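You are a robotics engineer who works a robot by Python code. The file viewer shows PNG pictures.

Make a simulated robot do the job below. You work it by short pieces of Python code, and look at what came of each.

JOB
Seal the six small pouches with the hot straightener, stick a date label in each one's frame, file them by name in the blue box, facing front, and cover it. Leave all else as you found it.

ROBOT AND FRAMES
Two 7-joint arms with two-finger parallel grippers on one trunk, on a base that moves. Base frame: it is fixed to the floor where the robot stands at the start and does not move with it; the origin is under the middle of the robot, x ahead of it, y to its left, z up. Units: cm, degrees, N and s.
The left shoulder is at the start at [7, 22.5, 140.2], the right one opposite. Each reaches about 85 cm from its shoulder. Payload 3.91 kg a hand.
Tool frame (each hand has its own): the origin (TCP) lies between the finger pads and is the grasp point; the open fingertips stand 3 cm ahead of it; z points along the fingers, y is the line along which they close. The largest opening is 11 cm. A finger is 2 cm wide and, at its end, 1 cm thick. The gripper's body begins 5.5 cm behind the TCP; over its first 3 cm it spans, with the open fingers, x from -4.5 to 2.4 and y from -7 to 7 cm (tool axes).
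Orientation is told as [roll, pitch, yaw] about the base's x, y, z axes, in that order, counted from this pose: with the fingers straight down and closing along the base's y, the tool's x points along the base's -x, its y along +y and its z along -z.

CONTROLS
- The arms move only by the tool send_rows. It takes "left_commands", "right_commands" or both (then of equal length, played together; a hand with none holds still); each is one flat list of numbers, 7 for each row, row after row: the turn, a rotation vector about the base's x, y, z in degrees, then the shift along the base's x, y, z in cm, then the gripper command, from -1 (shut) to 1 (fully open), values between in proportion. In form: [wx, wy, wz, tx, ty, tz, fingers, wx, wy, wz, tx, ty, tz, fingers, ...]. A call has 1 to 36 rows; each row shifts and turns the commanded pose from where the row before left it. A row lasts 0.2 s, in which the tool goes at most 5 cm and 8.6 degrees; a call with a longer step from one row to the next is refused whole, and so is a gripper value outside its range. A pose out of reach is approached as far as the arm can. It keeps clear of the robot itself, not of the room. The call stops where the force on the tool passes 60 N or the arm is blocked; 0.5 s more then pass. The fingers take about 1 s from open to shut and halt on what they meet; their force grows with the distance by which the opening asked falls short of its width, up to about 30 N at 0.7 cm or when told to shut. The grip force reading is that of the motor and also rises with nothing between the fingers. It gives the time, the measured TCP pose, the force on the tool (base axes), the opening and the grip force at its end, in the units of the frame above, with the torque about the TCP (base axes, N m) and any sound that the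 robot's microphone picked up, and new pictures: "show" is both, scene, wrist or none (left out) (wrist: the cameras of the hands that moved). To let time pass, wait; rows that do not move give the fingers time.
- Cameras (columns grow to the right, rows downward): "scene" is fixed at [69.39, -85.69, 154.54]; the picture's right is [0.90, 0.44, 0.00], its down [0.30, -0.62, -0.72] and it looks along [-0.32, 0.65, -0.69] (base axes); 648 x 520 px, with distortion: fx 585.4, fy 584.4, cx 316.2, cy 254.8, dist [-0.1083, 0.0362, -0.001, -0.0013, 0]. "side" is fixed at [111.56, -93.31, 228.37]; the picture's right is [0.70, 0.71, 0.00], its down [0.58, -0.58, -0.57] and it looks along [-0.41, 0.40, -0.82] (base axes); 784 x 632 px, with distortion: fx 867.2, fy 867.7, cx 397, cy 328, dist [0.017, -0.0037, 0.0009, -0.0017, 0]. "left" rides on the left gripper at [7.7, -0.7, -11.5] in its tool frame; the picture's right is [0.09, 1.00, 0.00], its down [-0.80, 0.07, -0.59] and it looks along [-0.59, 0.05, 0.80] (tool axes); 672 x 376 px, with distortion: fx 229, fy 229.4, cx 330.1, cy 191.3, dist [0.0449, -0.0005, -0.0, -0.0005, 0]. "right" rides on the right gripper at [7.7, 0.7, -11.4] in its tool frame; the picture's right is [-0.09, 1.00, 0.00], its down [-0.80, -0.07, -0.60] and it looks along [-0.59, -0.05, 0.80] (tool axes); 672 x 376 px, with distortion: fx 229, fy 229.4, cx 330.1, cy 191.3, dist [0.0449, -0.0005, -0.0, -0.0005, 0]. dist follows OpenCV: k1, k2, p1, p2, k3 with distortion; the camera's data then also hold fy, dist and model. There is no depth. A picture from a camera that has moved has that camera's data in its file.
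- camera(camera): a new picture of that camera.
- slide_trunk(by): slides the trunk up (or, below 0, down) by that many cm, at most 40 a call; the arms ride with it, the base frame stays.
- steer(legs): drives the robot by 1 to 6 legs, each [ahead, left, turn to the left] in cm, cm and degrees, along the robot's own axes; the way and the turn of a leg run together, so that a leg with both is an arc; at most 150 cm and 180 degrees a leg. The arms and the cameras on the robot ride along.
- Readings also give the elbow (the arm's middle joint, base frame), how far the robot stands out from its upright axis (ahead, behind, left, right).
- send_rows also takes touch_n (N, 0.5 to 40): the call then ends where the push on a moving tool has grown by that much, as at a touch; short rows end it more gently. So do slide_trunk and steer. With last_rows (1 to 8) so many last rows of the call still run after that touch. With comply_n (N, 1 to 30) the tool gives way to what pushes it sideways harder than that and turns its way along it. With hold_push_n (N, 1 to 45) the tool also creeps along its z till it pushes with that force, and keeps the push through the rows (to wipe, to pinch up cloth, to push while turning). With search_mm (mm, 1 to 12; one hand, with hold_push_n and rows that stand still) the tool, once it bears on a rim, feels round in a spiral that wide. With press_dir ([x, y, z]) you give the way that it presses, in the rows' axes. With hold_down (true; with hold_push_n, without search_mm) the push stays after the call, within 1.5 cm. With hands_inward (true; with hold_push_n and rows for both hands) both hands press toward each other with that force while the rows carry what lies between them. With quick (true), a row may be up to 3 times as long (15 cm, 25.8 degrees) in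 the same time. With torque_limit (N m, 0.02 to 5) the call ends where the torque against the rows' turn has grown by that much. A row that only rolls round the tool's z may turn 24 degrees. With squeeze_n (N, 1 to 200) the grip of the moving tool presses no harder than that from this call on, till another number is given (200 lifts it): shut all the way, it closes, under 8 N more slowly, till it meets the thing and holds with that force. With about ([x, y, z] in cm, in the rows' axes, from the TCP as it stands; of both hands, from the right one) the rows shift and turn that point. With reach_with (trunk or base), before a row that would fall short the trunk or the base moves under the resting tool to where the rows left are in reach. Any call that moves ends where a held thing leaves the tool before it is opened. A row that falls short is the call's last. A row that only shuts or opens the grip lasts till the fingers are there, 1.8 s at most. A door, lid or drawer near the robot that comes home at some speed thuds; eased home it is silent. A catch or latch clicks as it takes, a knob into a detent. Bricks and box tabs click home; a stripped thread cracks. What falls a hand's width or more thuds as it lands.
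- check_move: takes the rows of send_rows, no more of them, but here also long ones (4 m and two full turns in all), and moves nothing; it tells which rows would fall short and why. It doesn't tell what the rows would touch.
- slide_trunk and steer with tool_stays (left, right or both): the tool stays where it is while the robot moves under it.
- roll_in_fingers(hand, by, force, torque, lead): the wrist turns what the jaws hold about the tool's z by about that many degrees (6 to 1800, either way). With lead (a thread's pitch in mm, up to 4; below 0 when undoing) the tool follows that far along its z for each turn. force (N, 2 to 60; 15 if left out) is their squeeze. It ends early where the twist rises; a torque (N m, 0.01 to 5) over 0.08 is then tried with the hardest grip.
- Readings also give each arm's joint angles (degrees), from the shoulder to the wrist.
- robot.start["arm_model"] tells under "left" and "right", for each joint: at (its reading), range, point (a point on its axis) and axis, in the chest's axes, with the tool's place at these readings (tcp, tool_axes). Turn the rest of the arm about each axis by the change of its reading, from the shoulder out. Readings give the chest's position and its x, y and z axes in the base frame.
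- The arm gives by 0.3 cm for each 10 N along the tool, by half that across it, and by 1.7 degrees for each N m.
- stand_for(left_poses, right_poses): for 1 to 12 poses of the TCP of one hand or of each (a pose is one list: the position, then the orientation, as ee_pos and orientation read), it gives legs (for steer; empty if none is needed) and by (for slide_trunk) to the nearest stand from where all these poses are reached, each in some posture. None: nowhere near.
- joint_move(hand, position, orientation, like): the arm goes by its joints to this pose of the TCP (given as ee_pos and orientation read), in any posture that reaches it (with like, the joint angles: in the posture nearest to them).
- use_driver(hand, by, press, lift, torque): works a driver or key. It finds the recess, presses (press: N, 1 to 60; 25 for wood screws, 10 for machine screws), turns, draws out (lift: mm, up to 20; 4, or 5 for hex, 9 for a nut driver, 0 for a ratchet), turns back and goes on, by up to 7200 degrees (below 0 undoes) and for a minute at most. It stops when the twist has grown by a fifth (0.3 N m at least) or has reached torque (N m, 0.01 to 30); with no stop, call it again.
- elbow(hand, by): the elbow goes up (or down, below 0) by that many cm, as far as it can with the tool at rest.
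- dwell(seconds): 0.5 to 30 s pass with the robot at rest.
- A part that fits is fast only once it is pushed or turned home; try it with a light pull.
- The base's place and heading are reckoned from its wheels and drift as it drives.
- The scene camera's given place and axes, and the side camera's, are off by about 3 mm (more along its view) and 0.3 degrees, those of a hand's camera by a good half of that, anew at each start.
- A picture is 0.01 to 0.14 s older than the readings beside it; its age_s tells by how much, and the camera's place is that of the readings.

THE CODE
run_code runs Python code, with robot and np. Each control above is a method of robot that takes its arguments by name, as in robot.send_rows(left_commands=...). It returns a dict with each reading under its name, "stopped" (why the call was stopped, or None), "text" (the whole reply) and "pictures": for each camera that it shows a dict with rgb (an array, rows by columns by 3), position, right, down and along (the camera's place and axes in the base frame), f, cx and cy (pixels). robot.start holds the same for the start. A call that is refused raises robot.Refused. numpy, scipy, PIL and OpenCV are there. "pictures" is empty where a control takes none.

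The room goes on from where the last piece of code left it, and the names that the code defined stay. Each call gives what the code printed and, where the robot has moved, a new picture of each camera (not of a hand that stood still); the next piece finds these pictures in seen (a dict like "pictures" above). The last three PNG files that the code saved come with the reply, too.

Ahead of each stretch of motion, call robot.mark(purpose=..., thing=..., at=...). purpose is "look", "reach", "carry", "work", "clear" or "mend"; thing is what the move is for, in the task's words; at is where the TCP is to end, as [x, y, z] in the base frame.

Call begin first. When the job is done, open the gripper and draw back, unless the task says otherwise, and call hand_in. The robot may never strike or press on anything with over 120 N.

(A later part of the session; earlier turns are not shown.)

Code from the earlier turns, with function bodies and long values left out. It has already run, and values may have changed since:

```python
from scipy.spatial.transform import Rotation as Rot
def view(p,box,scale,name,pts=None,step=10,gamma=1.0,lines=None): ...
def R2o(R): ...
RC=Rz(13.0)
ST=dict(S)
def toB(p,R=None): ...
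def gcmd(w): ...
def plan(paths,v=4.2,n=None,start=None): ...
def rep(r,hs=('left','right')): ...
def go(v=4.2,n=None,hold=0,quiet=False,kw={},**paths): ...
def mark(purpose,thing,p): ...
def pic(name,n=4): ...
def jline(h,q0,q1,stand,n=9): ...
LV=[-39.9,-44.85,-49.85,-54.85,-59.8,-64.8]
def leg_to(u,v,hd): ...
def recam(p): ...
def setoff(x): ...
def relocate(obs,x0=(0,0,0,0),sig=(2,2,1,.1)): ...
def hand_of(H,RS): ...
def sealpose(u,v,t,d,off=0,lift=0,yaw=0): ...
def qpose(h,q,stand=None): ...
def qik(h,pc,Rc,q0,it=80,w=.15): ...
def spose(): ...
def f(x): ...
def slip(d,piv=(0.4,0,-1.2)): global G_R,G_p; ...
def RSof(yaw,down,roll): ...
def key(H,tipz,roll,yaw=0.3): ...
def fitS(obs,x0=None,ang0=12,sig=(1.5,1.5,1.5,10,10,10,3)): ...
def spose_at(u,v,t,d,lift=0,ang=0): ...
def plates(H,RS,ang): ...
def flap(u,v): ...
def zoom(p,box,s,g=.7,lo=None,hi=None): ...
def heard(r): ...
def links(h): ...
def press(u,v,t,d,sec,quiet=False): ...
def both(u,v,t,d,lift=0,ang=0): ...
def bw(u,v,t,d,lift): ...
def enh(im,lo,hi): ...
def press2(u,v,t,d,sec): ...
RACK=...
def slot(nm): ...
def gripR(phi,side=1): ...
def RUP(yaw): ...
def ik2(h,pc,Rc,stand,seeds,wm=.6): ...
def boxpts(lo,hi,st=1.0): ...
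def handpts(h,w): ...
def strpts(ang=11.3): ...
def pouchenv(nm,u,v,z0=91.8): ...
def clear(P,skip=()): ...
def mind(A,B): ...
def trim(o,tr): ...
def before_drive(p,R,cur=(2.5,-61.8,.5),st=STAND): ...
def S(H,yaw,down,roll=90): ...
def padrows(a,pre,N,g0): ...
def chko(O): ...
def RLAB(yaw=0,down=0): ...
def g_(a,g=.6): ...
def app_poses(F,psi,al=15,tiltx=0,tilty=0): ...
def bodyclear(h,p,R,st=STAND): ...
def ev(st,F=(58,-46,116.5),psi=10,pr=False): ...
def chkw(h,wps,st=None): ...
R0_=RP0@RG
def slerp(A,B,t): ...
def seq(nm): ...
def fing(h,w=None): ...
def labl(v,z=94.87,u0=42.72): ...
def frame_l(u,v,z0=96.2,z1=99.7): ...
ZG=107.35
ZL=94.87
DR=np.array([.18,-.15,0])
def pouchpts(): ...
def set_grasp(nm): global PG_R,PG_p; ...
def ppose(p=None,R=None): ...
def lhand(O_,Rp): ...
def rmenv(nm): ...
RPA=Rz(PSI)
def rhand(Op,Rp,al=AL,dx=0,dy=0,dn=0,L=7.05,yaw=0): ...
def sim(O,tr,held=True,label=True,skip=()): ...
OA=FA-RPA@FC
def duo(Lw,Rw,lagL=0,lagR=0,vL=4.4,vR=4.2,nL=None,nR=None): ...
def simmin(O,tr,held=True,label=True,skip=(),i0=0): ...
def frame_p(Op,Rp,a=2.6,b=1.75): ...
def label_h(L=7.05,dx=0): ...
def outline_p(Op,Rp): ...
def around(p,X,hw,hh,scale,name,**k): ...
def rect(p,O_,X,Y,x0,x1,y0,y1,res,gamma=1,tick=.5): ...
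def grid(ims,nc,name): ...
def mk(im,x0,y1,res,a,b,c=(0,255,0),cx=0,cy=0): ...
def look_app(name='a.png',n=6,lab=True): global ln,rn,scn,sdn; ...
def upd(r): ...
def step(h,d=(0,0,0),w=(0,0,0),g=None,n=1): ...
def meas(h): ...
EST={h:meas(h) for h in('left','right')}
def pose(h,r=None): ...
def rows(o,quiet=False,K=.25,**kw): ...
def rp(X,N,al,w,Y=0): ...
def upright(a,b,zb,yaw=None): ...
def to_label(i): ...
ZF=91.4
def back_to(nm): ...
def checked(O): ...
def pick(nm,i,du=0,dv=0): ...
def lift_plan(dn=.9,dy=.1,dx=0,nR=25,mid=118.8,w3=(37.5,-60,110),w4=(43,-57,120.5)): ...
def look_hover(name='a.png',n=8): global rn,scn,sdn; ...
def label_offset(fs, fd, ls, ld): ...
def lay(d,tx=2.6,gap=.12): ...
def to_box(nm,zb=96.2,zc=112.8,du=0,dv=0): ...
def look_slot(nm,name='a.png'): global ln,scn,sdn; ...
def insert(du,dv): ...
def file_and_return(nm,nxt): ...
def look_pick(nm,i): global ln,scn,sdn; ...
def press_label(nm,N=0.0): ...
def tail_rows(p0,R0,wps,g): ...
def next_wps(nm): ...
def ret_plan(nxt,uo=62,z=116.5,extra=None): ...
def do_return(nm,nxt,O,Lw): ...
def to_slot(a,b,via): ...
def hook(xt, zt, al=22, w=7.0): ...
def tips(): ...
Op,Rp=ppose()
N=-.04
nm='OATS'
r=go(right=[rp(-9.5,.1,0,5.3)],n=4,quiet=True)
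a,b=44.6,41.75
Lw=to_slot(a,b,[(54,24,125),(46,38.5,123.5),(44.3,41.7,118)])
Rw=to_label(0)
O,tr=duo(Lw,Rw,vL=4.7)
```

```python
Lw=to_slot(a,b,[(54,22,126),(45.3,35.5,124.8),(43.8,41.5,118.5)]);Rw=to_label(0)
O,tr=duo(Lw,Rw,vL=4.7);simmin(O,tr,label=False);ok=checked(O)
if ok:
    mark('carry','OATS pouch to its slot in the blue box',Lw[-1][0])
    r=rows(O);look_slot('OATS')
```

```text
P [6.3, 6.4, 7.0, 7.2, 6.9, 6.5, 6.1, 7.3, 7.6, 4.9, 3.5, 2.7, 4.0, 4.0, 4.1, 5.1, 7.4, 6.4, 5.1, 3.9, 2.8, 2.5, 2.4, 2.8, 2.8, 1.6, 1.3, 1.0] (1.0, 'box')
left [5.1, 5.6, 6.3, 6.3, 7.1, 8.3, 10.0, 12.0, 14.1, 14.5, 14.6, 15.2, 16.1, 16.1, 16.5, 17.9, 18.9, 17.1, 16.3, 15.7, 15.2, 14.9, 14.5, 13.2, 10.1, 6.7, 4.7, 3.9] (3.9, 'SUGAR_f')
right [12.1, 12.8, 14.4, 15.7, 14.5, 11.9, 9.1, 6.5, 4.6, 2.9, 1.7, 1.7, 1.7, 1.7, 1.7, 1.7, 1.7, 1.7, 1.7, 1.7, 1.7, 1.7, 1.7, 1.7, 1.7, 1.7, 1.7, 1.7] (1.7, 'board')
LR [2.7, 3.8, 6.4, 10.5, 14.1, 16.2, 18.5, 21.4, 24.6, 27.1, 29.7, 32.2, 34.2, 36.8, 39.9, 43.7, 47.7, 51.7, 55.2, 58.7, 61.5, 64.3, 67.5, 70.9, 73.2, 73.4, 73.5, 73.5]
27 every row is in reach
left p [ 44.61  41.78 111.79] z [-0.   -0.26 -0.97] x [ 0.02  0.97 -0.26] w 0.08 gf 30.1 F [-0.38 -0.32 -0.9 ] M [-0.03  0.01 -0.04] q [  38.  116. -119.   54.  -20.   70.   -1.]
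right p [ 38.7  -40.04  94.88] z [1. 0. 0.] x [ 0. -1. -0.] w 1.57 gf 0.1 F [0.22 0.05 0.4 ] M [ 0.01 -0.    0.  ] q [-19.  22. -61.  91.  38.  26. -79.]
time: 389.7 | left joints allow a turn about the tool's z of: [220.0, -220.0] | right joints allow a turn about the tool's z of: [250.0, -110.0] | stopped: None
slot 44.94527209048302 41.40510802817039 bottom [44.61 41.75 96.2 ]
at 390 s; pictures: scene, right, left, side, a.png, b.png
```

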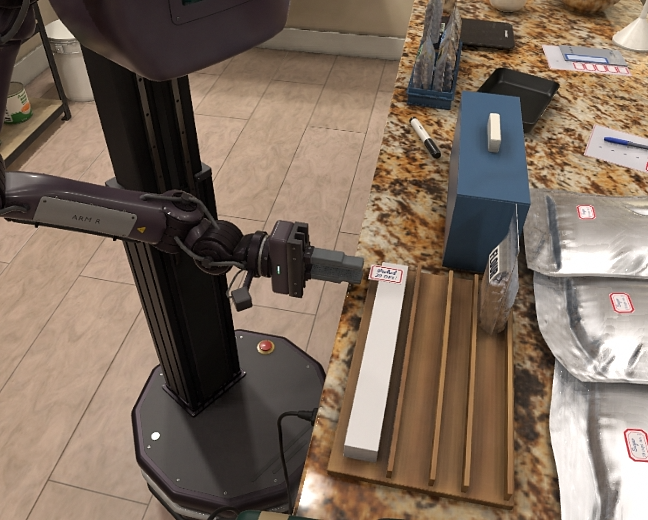

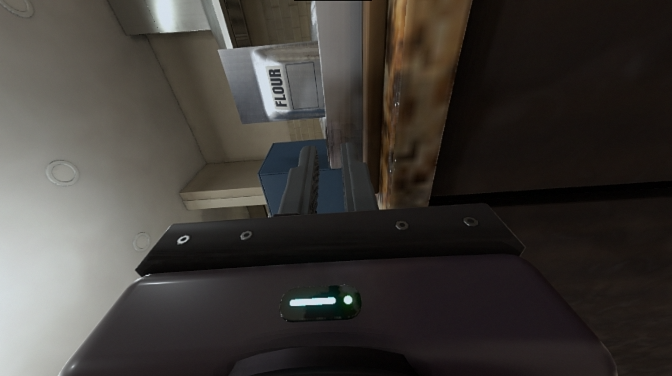

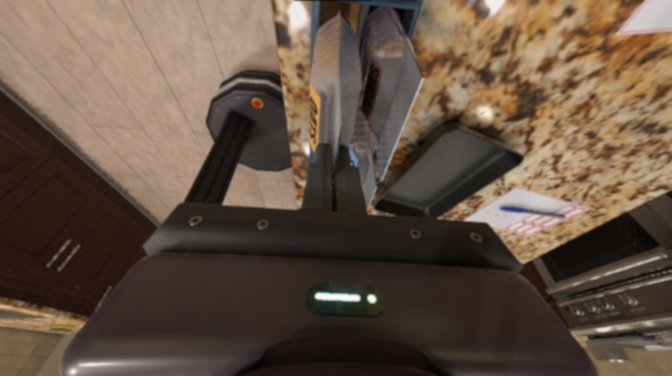

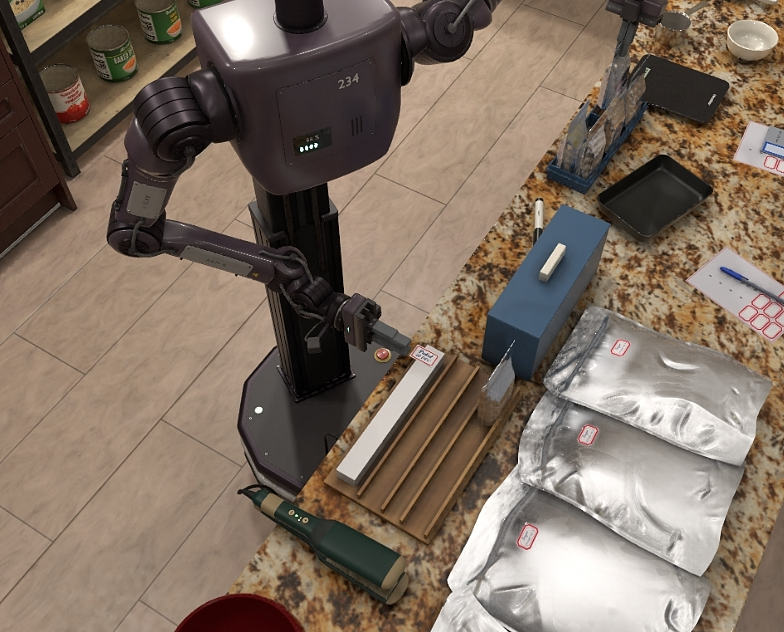

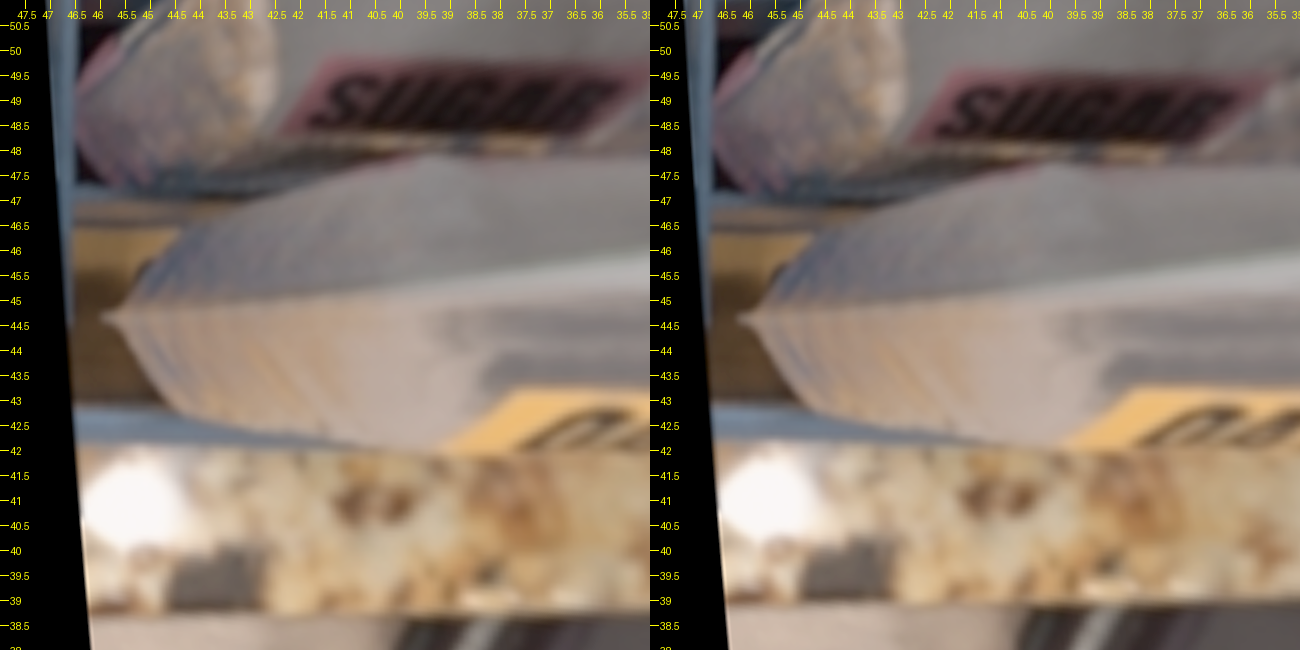

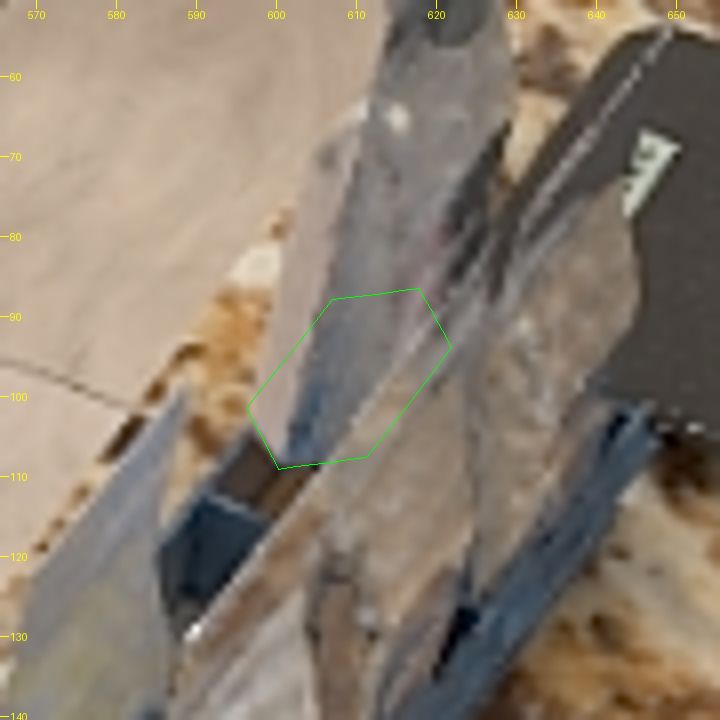

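```python
mark('carry','OATS pouch into its slot in the blue box',pose('left')[0]+[.3,-.1,-5])
b=insert(.3,-.1)
ln=pic('left',6);scn=pic('scene',6);sdn=pic('side',6)
around(sdn,(47,31.5,99),90,90,5,'a.png',gamma=.7)
view(ln,(200,0,460,260),3,'b.png')
```

```text
left p [ 44.89  41.7  106.8 ] z [-0.   -0.26 -0.97] x [ 0.02  0.97 -0.26] w 0.08 gf 29.7 F [-0.07  0.12 -0.6 ] M [ 0.03 -0.01  0.  ] q [  50.  110. -130.   49.  -18.   68.    0.]
time: 393.1 | left joints allow a turn about the tool's z of: [210.0, -210.0] | stopped: None
bottom [44.89 41.66 91.21]
at 393 s; pictures: scene, left, side, a.png, b.png
```

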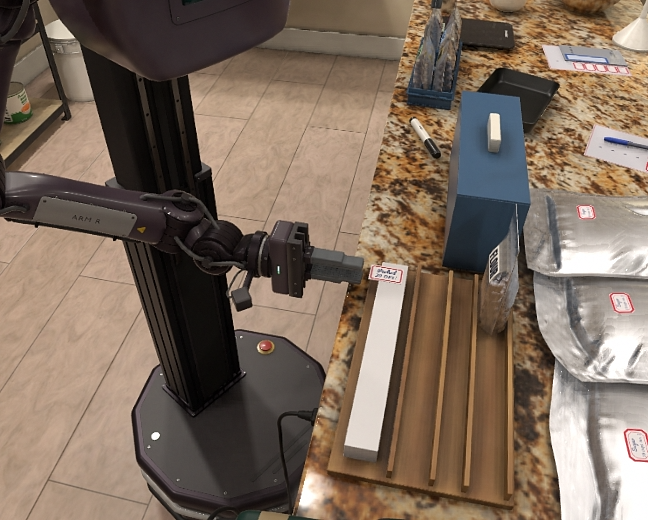

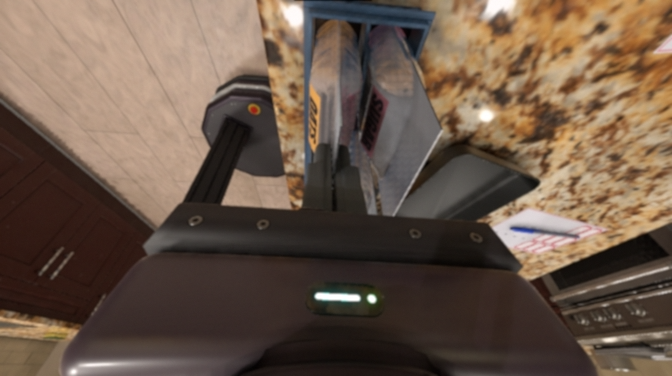

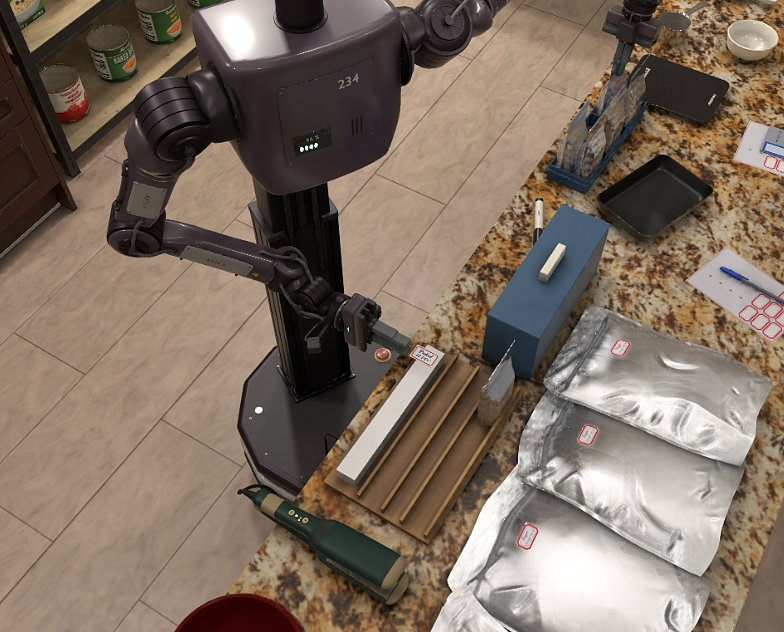

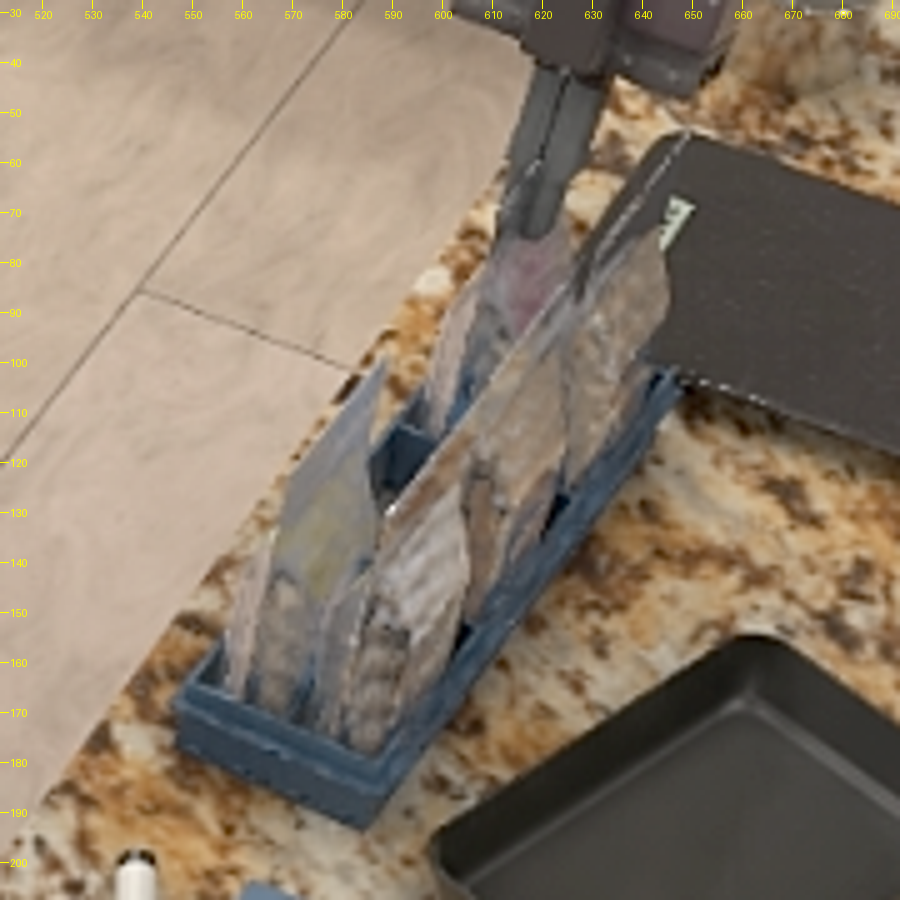

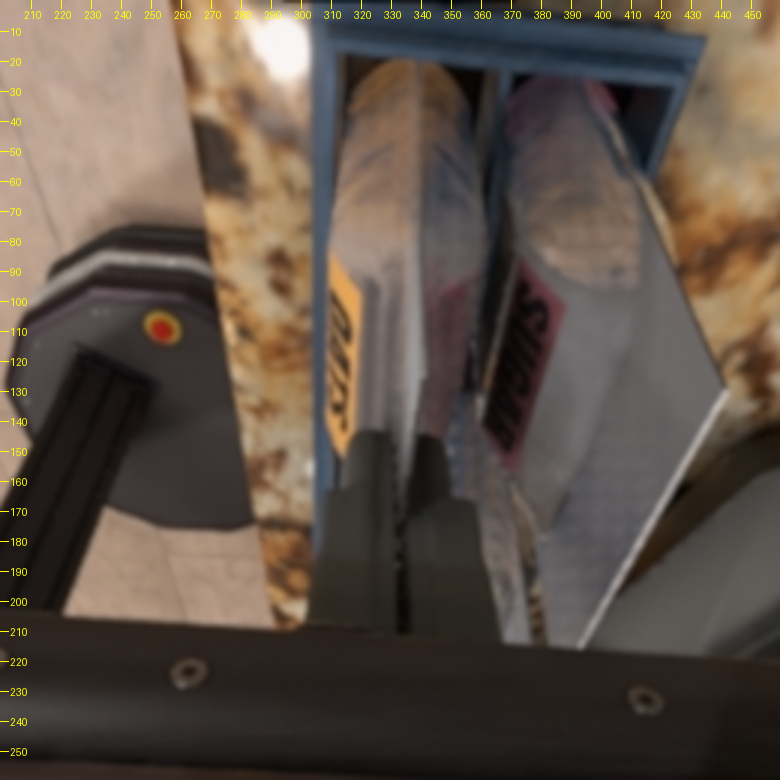

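```python
pouchenv('OATS',b[0],b[1],ZF)
for uo,z in [(62,116.5),(62,114),(66,114.5)]:
    O,tr,Lw,ok=ret_plan('FLOUR',uo=uo,z=z)
    simmin(O,tr,held=False,label=False)
```

```text
FLOUR 62 116.5 23 every row is in reach
left [0.8, 1.2, 1.2, 2.8, 4.4, 5.0, 5.7, 6.7, 7.7, 8.6, 10.2, 11.9, 9.5, 8.4, 8.3, 6.5, 5.8, 5.7, 6.2, 7.4, 4.8, 3.2, 2.1, 1.4] (0.8, 'OATS_w')
right [1.7, 1.7, 1.7, 1.7, 1.7, 1.7, 1.7, 1.7, 1.7, 1.7, 1.7, 1.7, 1.7, 1.7, 1.7, 1.7, 1.7, 1.7, 1.7, 1.7, 1.7, 1.7, 1.7, 1.7] (1.7, 'board')
LR [76.5, 77.1, 78.0, 77.3, 75.1, 72.1, 68.6, 65.1, 61.6, 58.1, 54.6, 51.0, 47.2, 43.5, 40.0, 36.7, 33.6, 30.6, 27.7, 25.2, 23.3, 21.9, 21.0, 20.4]
FLOUR 62 114 22 every row is in reach
left [0.8, 1.2, 1.2, 1.7, 2.2, 2.8, 4.0, 5.5, 6.6, 7.9, 10.8, 8.2, 6.3, 5.8, 4.7, 3.4, 3.3, 3.6, 4.9, 3.6, 2.7, 2.1, 1.4] (0.8, 'OATS_w')
right [1.7, 1.7, 1.7, 1.7, 1.7, 1.7, 1.7, 1.7, 1.7, 1.7, 1.7, 1.7, 1.7, 1.7, 1.7, 1.7, 1.7, 1.7, 1.7, 1.7, 1.7, 1.7, 1.7] (1.7, 'board')
LR [76.5, 77.1, 78.1, 76.5, 73.8, 70.3, 66.6, 62.9, 59.2, 55.6, 51.9, 47.9, 44.0, 40.2, 36.6, 33.1, 29.9, 26.7, 24.0, 22.4, 21.7, 21.1, 20.4]
FLOUR 66 114.5 23 every row is in reach
left [0.8, 1.2, 1.2, 1.9, 2.5, 3.8, 5.7, 7.4, 9.1, 10.5, 12.2, 10.8, 7.8, 6.4, 6.3, 6.4, 6.2, 5.9, 5.7, 5.3, 3.6, 2.7, 2.1, 1.4] (0.8, 'OATS_w')
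right [1.7, 1.7, 1.7, 1.7, 1.7, 1.7, 1.7, 1.7, 1.7, 1.7, 1.7, 1.7, 1.7, 1.7, 1.7, 1.7, 1.7, 1.7, 1.7, 1.7, 1.7, 1.7, 1.7, 1.7] (1.7, 'board')
LR [76.5, 77.1, 78.0, 77.0, 75.0, 72.4, 69.2, 65.9, 62.6, 59.3, 55.7, 52.0, 48.3, 44.7, 41.2, 38.0, 34.9, 31.8, 28.4, 25.5, 23.2, 21.7, 21.0, 20.4]
at 393 s; pictures: scene, side
```

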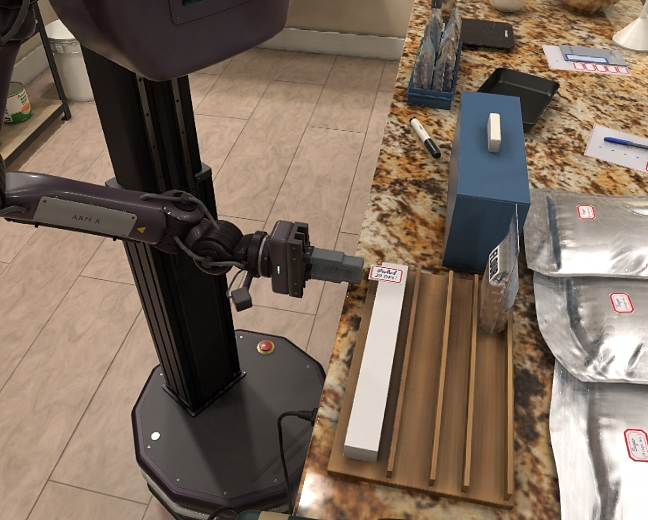

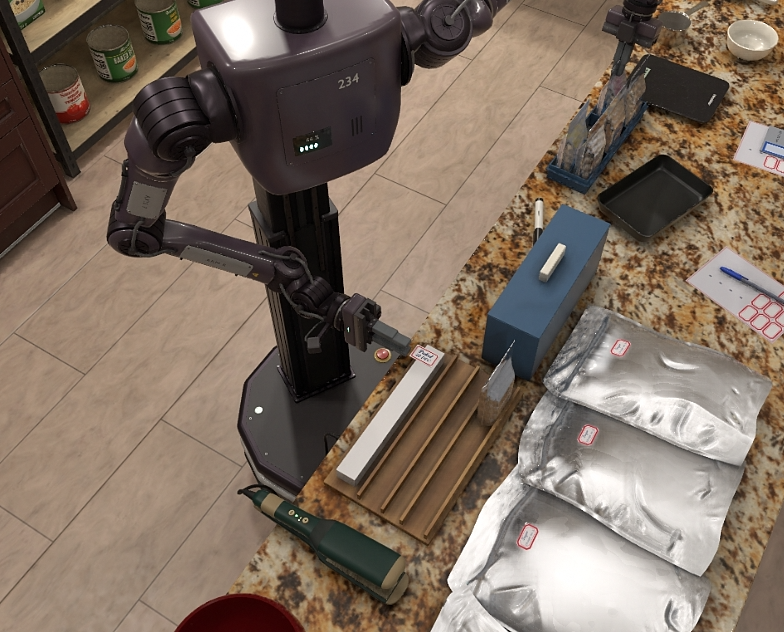

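```python
O,tr,Lw,ok=ret_plan('FLOUR',uo=62,z=116.5)
r=do_return('OATS','FLOUR',O,Lw)
look_pick('FLOUR',0)
```

```text
FLOUR 62 116.5 23 every row is in reach
left p [ 60.52 -39.97 111.85] z [-0.   -0.26 -0.97] x [-0.    0.97 -0.26] w 2.59 gf 0.1 F [ 0.49 -0.52  0.7 ] M [-0.01  0.02  0.  ] q [-59. 146.  43. 108. -40.  14. 101.]
time: 399.9 | left joints allow a turn about the tool's z of: [270.0, -70.0] | stopped: None
at 400 s; pictures: scene, left, side, a.png, b.png
```

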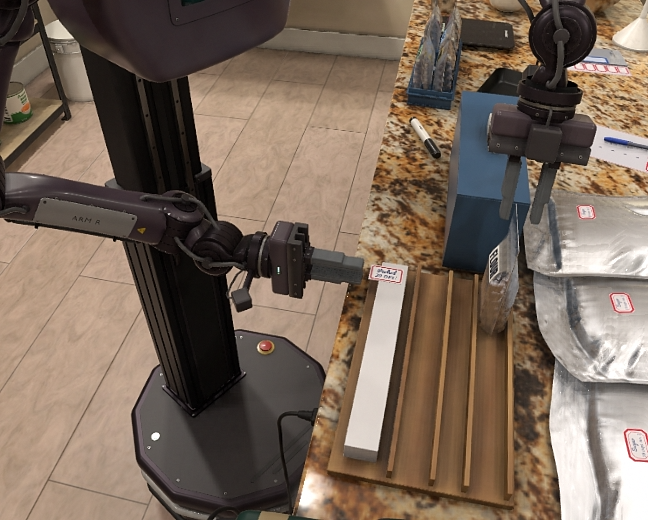

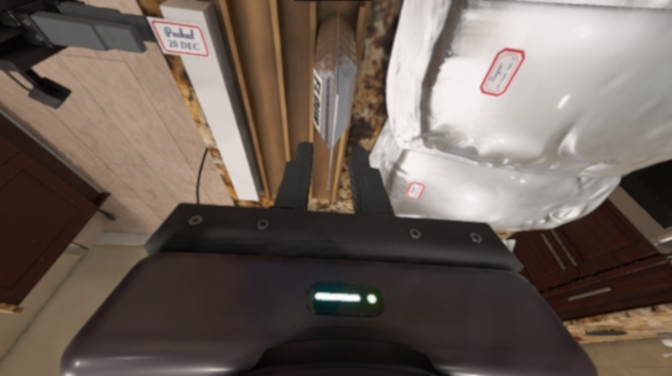

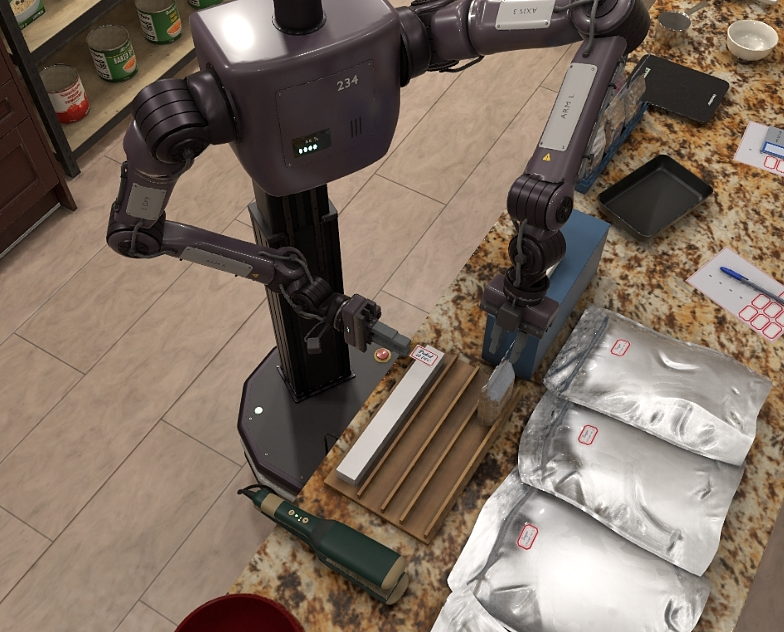

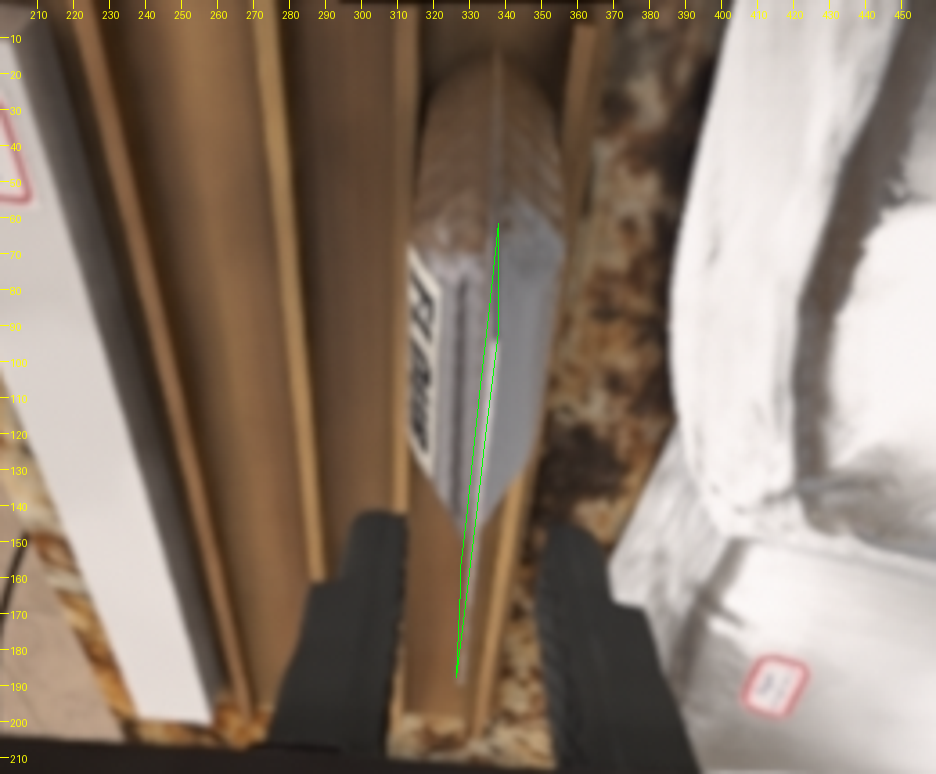

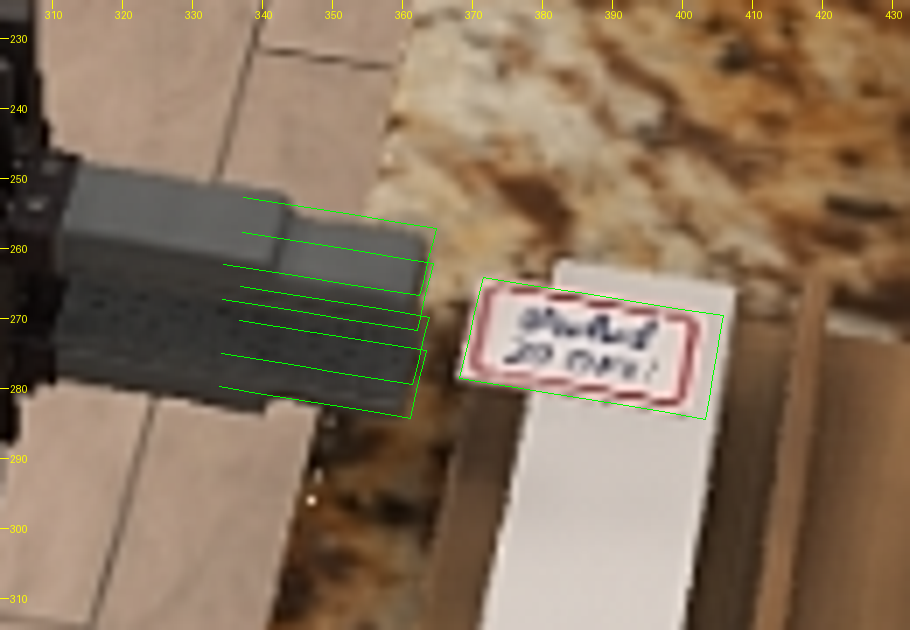

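```python
wp=next_wps('FLOUR');E=upright(44.3,31.8,96.2)
print(chkw('left',wp))
print(chkw('left',wp+[(np.array([62.5,4,124.5]),slerp(lhand(OA,RPA)[1],R0_,.82)),((54,16,126),E[1]),((45,28,125),E[1]),E,(E[0]-[0,0,5],E[1])]))
# fine rows for the lift
g=-1
O1,tr1=plan({'left':[(np.array(p,float),R,g) for p,R in wp[:4]]},3.0);checked(O1)
O1,tr1=plan({'left':[(np.array(p,float),R,g) for p,R in wp]},4.7);checked(O1)
am=robot.start['arm_model']['left'];print(am.keys() if hasattr(am,'keys') else type(am))
```

```text
left hand would fall short: row 1, 4, 5 (row 1: joint 1, 2 at its end (1 is at the shoulder); short by 1.3 cm and 0.0 degrees; another posture of the arm reaches the last pose; with reach_with the robot looks for a place from which the rows are in reach)
left hand would fall short: row 1, 4, 5 (row 1: joint 1, 2 at its end (1 is at the shoulder); short by 1.3 cm and 0.0 degrees; another posture of the arm reaches the last pose; with reach_with the robot looks for a place from which the rows are in reach)
29 left hand would fall short: row 3, 25, 26, 27, 28 (row 3: joint 1, 2 at its end (1 is at the shoulder); short by 1.2 cm and 0.0 degrees; another posture of the arm reaches the last pose; with reach_with the robot looks for a place from which the rows are in reach)
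28 left hand would fall short: row 2, 16, 17, 18 (row 2: joint 1, 2 at its end (1 is at the shoulder); short by 0.7 cm and 0.0 degrees; another posture of the arm reaches the last pose; with reach_with the robot looks for a place from which the rows are in reach)
dict_keys(['at', 'range', 'point', 'axis', 'slides', 'tcp', 'tool_axes'])
at 400 s; pictures: scene, side
```

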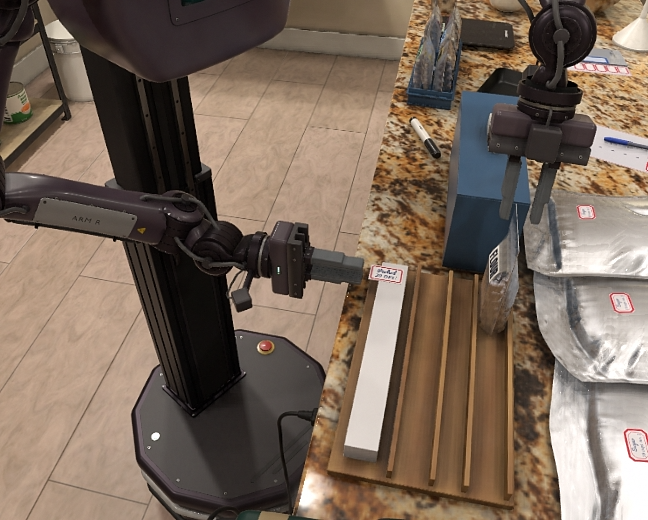

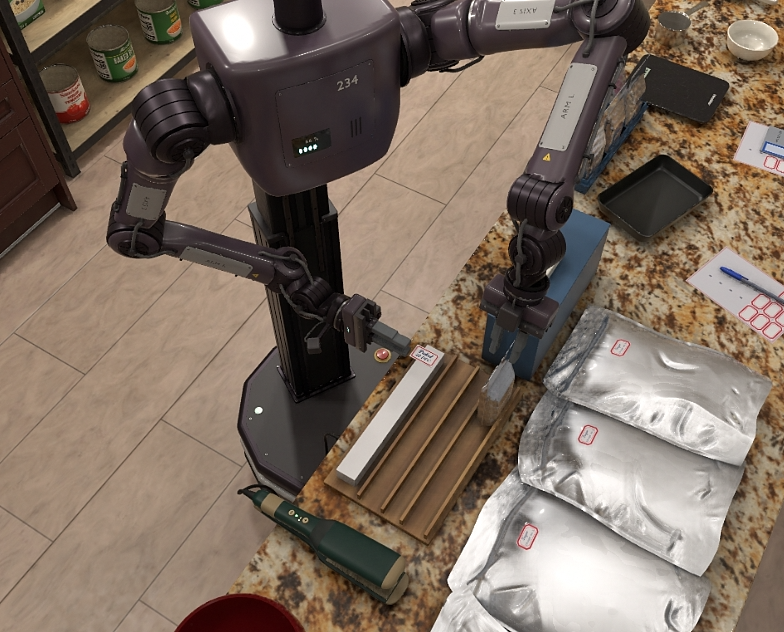

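```python
print(np.array(am['range']))
q0=np.array(ST['left_joint angles'],float)
def follow(q,pts):
    p0,R0=qpose('left',q)
    for p in pts:
        for t in np.linspace(0,1,8)[1:]:
            res=qik('left',p0+(np.array(p)-p0)*t,R0_,q);q=res[0]
        p0=np.array(p,float)
    return q,res
for A in [(60.5,-38,118.5),(60.5,-33,119),(60,-28,119.5),(60,-24.5,119.5)]:
    qa,res=follow(q0,[A])
    for B,lk in [((60.5,-38,118.5),[100,50,-98,105,-72,5,88]),((58,-28.5,118.5),[105,67,-99,123,-76,9,87]),((59,-33,118),[105,60,-99,115,-76,9,87])]:
        rb=qik('left',np.array(B,float),R0_,np.array(lk,float));qb=rb[0]
        P=[qpose('left',qa+(qb-qa)*t) for t in np.linspace(0,1,21)]
        pp=np.array([x[0] for x in P]);ang=max(np.degrees(np.linalg.norm(Rot.from_matrix(x[1]@R0_.T).as_rotvec())) for x in P)
        print(A,qa.round(0),B,qb.round(0),'min',pp.min(0).round(0),'max',pp.max(0).round(0),'ang',round(ang))
```

```text
[[ -66.  170.]
 [ -23.  147.]
 [-147.  147.]
 [   2.  144.]
 [ -84.   84.]
 [-115.  115.]
 [-172.  172.]]
(60.5, -38, 118.5) [-50. 142.  45. 111. -47.  20. 101.] (60.5, -38, 118.5) [ 109.   47. -106.  108.  -69.   11.   93.] min [ 60. -38. 116.] max [ 73. -13. 124.] ang 47
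(60.5, -38, 118.5) [-50. 142.  45. 111. -47.  20. 101.] (58, -28.5, 118.5) [ 109.   67. -103.  124.  -74.    9.   88.] min [ 58. -38. 118.] max [ 71. -12. 125.] ang 39
(60.5, -38, 118.5) [-50. 142.  45. 111. -47.  20. 101.] (59, -33, 118) [ 108.   57. -105.  117.  -71.    9.   91.] min [ 59. -38. 117.] max [ 72. -13. 125.] ang 43
(60.5, -33, 119) [-42. 134.  38. 117. -48.  21.  97.] (60.5, -38, 118.5) [ 109.   47. -106.  108.  -69.   11.   93.] min [ 60. -38. 117.] max [ 70. -16. 123.] ang 43
(60.5, -33, 119) [-42. 134.  38. 117. -48.  21.  97.] (58, -28.5, 118.5) [ 109.   67. -103.  124.  -74.    9.   88.] min [ 58. -33. 118.] max [ 68. -14. 123.] ang 34
(60.5, -33, 119) [-42. 134.  38. 117. -48.  21.  97.] (59, -33, 118) [ 108.   57. -105.  117.  -71.    9.   91.] min [ 59. -33. 117.] max [ 69. -15. 123.] ang 38
(60, -28, 119.5) [-33. 127.  30. 123. -50.  21.  92.] (60.5, -38, 118.5) [ 109.   47. -106.  108.  -69.   11.   93.] min [ 59. -38. 117.] max [ 66. -18. 121.] ang 38
(60, -28, 119.5) [-33. 127.  30. 123. -50.  21.  92.] (58, -28.5, 118.5) [ 109.   67. -103.  124.  -74.    9.   88.] min [ 58. -29. 118.] max [ 65. -17. 121.] ang 29
(60, -28, 119.5) [-33. 127.  30. 123. -50.  21.  92.] (59, -33, 118) [ 108.   57. -105.  117.  -71.    9.   91.] min [ 58. -33. 117.] max [ 65. -17. 121.] ang 33
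(60, -24.5, 119.5) [-25. 122.  22. 125. -52.  21.  87.] (60.5, -38, 118.5) [ 109.   47. -106.  108.  -69.   11.   93.] min [ 59. -38. 117.] max [ 64. -19. 120.] ang 34
(60, -24.5, 119.5) [-25. 122.  22. 125. -52.  21.  87.] (58, -28.5, 118.5) [ 109.   67. -103.  124.  -74.    9.   88.] min [ 57. -29. 118.] max [ 63. -17. 120.] ang 26
(60, -24.5, 119.5) [-25. 122.  22. 125. -52.  21.  87.] (59, -33, 118) [ 108.   57. -105.  117.  -71.    9.   91.] min [ 58. -33. 117.] max [ 64. -18. 120.] ang 30
at 400 s; pictures: none, as the robot has not moved
```

```python
A=np.array([60,-29,119.3]);Bp=np.array([59.5,-35,118.])
O,tr=plan({'left':[(np.array([60.5,-38,115.5]),R0_,gcmd(2.6)),(A,R0_,gcmd(2.6))]},4.5)
assert checked(O)
mark('mend','left arm posture, to reach the FLOUR pouch',Bp)
r=rows(O)
pb,Rb=toB(Bp,R0_)
r=upd(robot.joint_move(hand='left',position=[float(x) for x in pb],orientation=[float(x) for x in R2o(Rb)],like=[108,53,-105,113,-71,9,91]))
EST['left']=meas('left');rep(r,['left'])
print(chkw('left',[((60.55,-40,111.8),R0_)]+wp+[(np.array([62.5,4,124.5]),slerp(lhand(OA,RPA)[1],R0_,.82)),((54,16,126),E[1]),((45,28,125),E[1]),E,(E[0]-[0,0,5],E[1])]))
```

```text
4 every row is in reach
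left p [ 59.97 -28.98 119.34] z [-0.   -0.26 -0.97] x [-0.    0.97 -0.26] w 2.59 gf 0.1 F [ 0.59 -0.55  0.4 ] M [0.02 0.01 0.01] q [-37. 125.  36. 122. -54.  20.  91.]
time: 401.7 | left joints allow a turn about the tool's z of: [270.0, -80.0] | stopped: None
left p [ 59.66 -35.01 118.  ] z [-0.   -0.26 -0.97] x [ 0.    0.97 -0.26] w 2.59 gf 0.0 F [0.  0.  0.3] M [-0.01  0.   -0.01] q [ 112.   53. -110.  115.  -67.   11.   92.]
time: 407.9 | stopped: None
every row is in reach
at 408 s; pictures: scene, left, side
```

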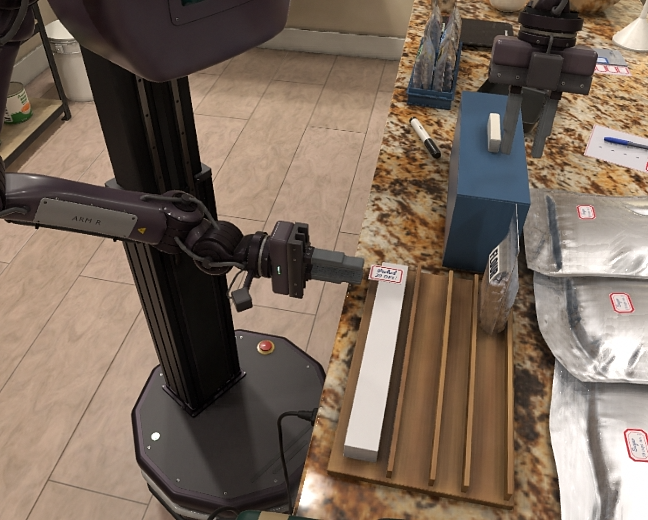

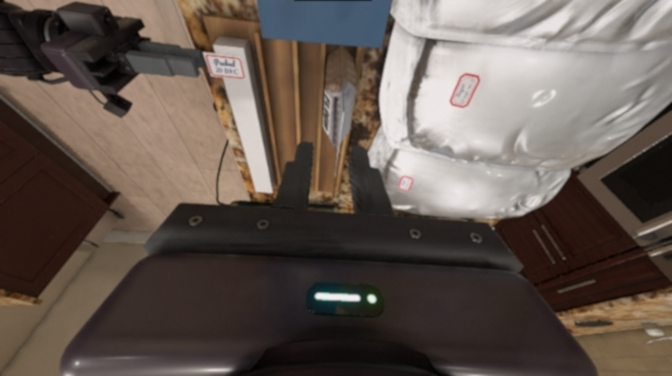

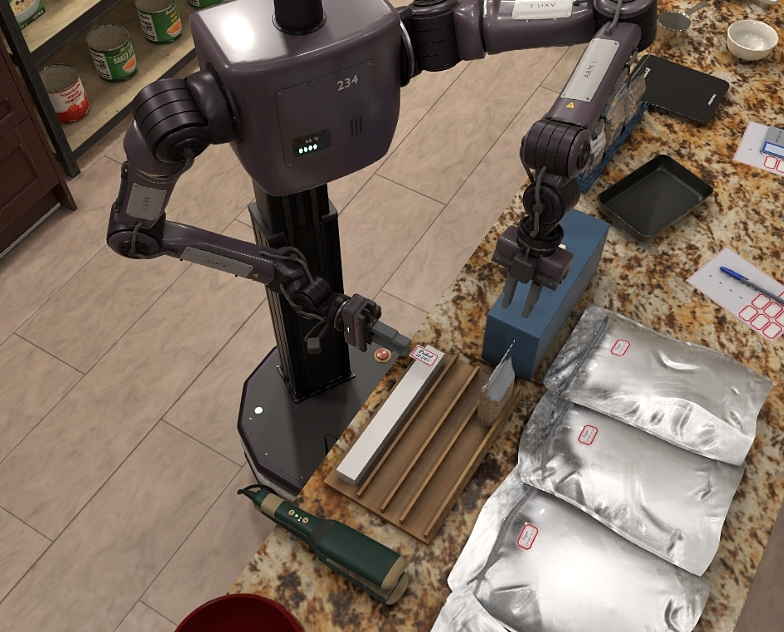

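```python
nm='FLOUR';u,v=RACK[nm];u+=.02
mark('reach','FLOUR pouch and a date label',(u,v,ZG))
Lw=[(np.array([u,v+1.9,113.2]),R0_,gcmd(2.6)),(np.array([u,v+.9,110.7]),R0_,gcmd(2.4)),(np.array([u,v,ZG]),R0_,gcmd(1.8))]
Rw=[(np.array([40.55,LV[0],ZL+.05])+DR,RLAB(),gcmd(1.2))]
O,tr=duo(Lw,Rw,nL=7,nR=4,lagR=3);simmin(O,tr,held=False,label=False);assert checked(O)
r=rows(O,quiet=True)
r=rows({h:np.array([[0,0,0,0,0,0,-1.]]) for h in('left','right')})
RACK[nm]=(u,v);set_grasp(nm);rmenv(nm);print(PG_p)
O=lift_plan(dx=.15,w3=(37.8,-54,110));ok=checked(O)
ln=pic('left',4);scn=pic('scene',6)
view(ln,(200,0,460,215),3,'a.png');around(scn,(42.5,LV[0],95),65,45,7,'b.png',lines=fing('right')+[labl(LV[0])])
```

```text
left [7.2, 6.5, 5.2, 3.5, 1.7, 1.0, 0.9, 0.8] (0.8, 'FLOUR_f')
right [1.6, 1.6, 1.6, 1.6, 1.5, 1.4, 0.9, 0.5] (0.5, 'ledge')
LR [24.3, 23.9, 23.1, 22.0, 20.4, 18.7, 17.5, 16.8]
7 every row is in reach
left p [ 60.41 -41.14 107.36] z [ 0.   -0.26 -0.97] x [ 0.    0.97 -0.26] w 0.1 gf 29.7 F [ 0.61 -0.45  0.2 ] M [ 0.04 -0.1   0.02] q [  97.   39. -114.  101.  -55.    1.   91.]
right p [ 40.73 -40.04  94.94] z [1. 0. 0.] x [ 0. -1.  0.] w 0.0 gf 28.2 F [-0.74 -0.55  1.6 ] M [ 0.04 -0.02 -0.02] q [-17.  20. -61.  89.  37.  25. -79.]
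time: 412.0 | left joints allow a turn about the tool's z of: [280.0, -90.0] | right joints allow a turn about the tool's z of: [230.0, -110.0] | stopped: None
[-0.06 -0.54  0.  ]
P [-0.2, 0.1, 2.5, 4.2, 5.1, 6.0, 7.0, 8.2, 9.3, 10.4, 11.2, 12.1, 13.1, 13.8, 14.1, 14.2, 14.3, 14.3, 14.3, 13.8, 13.2, 12.8, 12.8, 12.8, 12.8, 12.8] (-0.2, 'rails')
left [7.7, 8.4, 9.0, 9.8, 10.6, 11.3, 11.9, 12.6, 12.7, 12.4, 12.0, 11.5, 11.0, 10.4, 9.7, 9.1, 8.4, 7.7, 7.0, 6.2, 5.5, 5.2, 5.2, 5.2, 5.2, 5.2] (5.2, 'cover')
right [0.1, 0.6, 1.4, 3.2, 5.0, 6.8, 8.0, 8.9, 9.8, 10.6, 11.5, 12.6, 13.3, 13.8, 14.8, 16.1, 17.6, 19.2, 20.9, 22.5, 23.7, 23.4, 22.4, 21.5, 20.9, 20.5] (0.1, 'ledge')
LR [10.8, 10.9, 11.3, 11.5, 11.7, 10.9, 10.0, 9.1, 8.2, 7.5, 6.8, 6.2, 5.8, 5.5, 5.1, 4.7, 4.5, 4.3, 4.0, 3.2, 2.4, 2.4, 2.3, 1.8, 1.2, 0.8]
25 every row is in reach
at 412 s; pictures: scene, right, left, side, a.png, b.png
```

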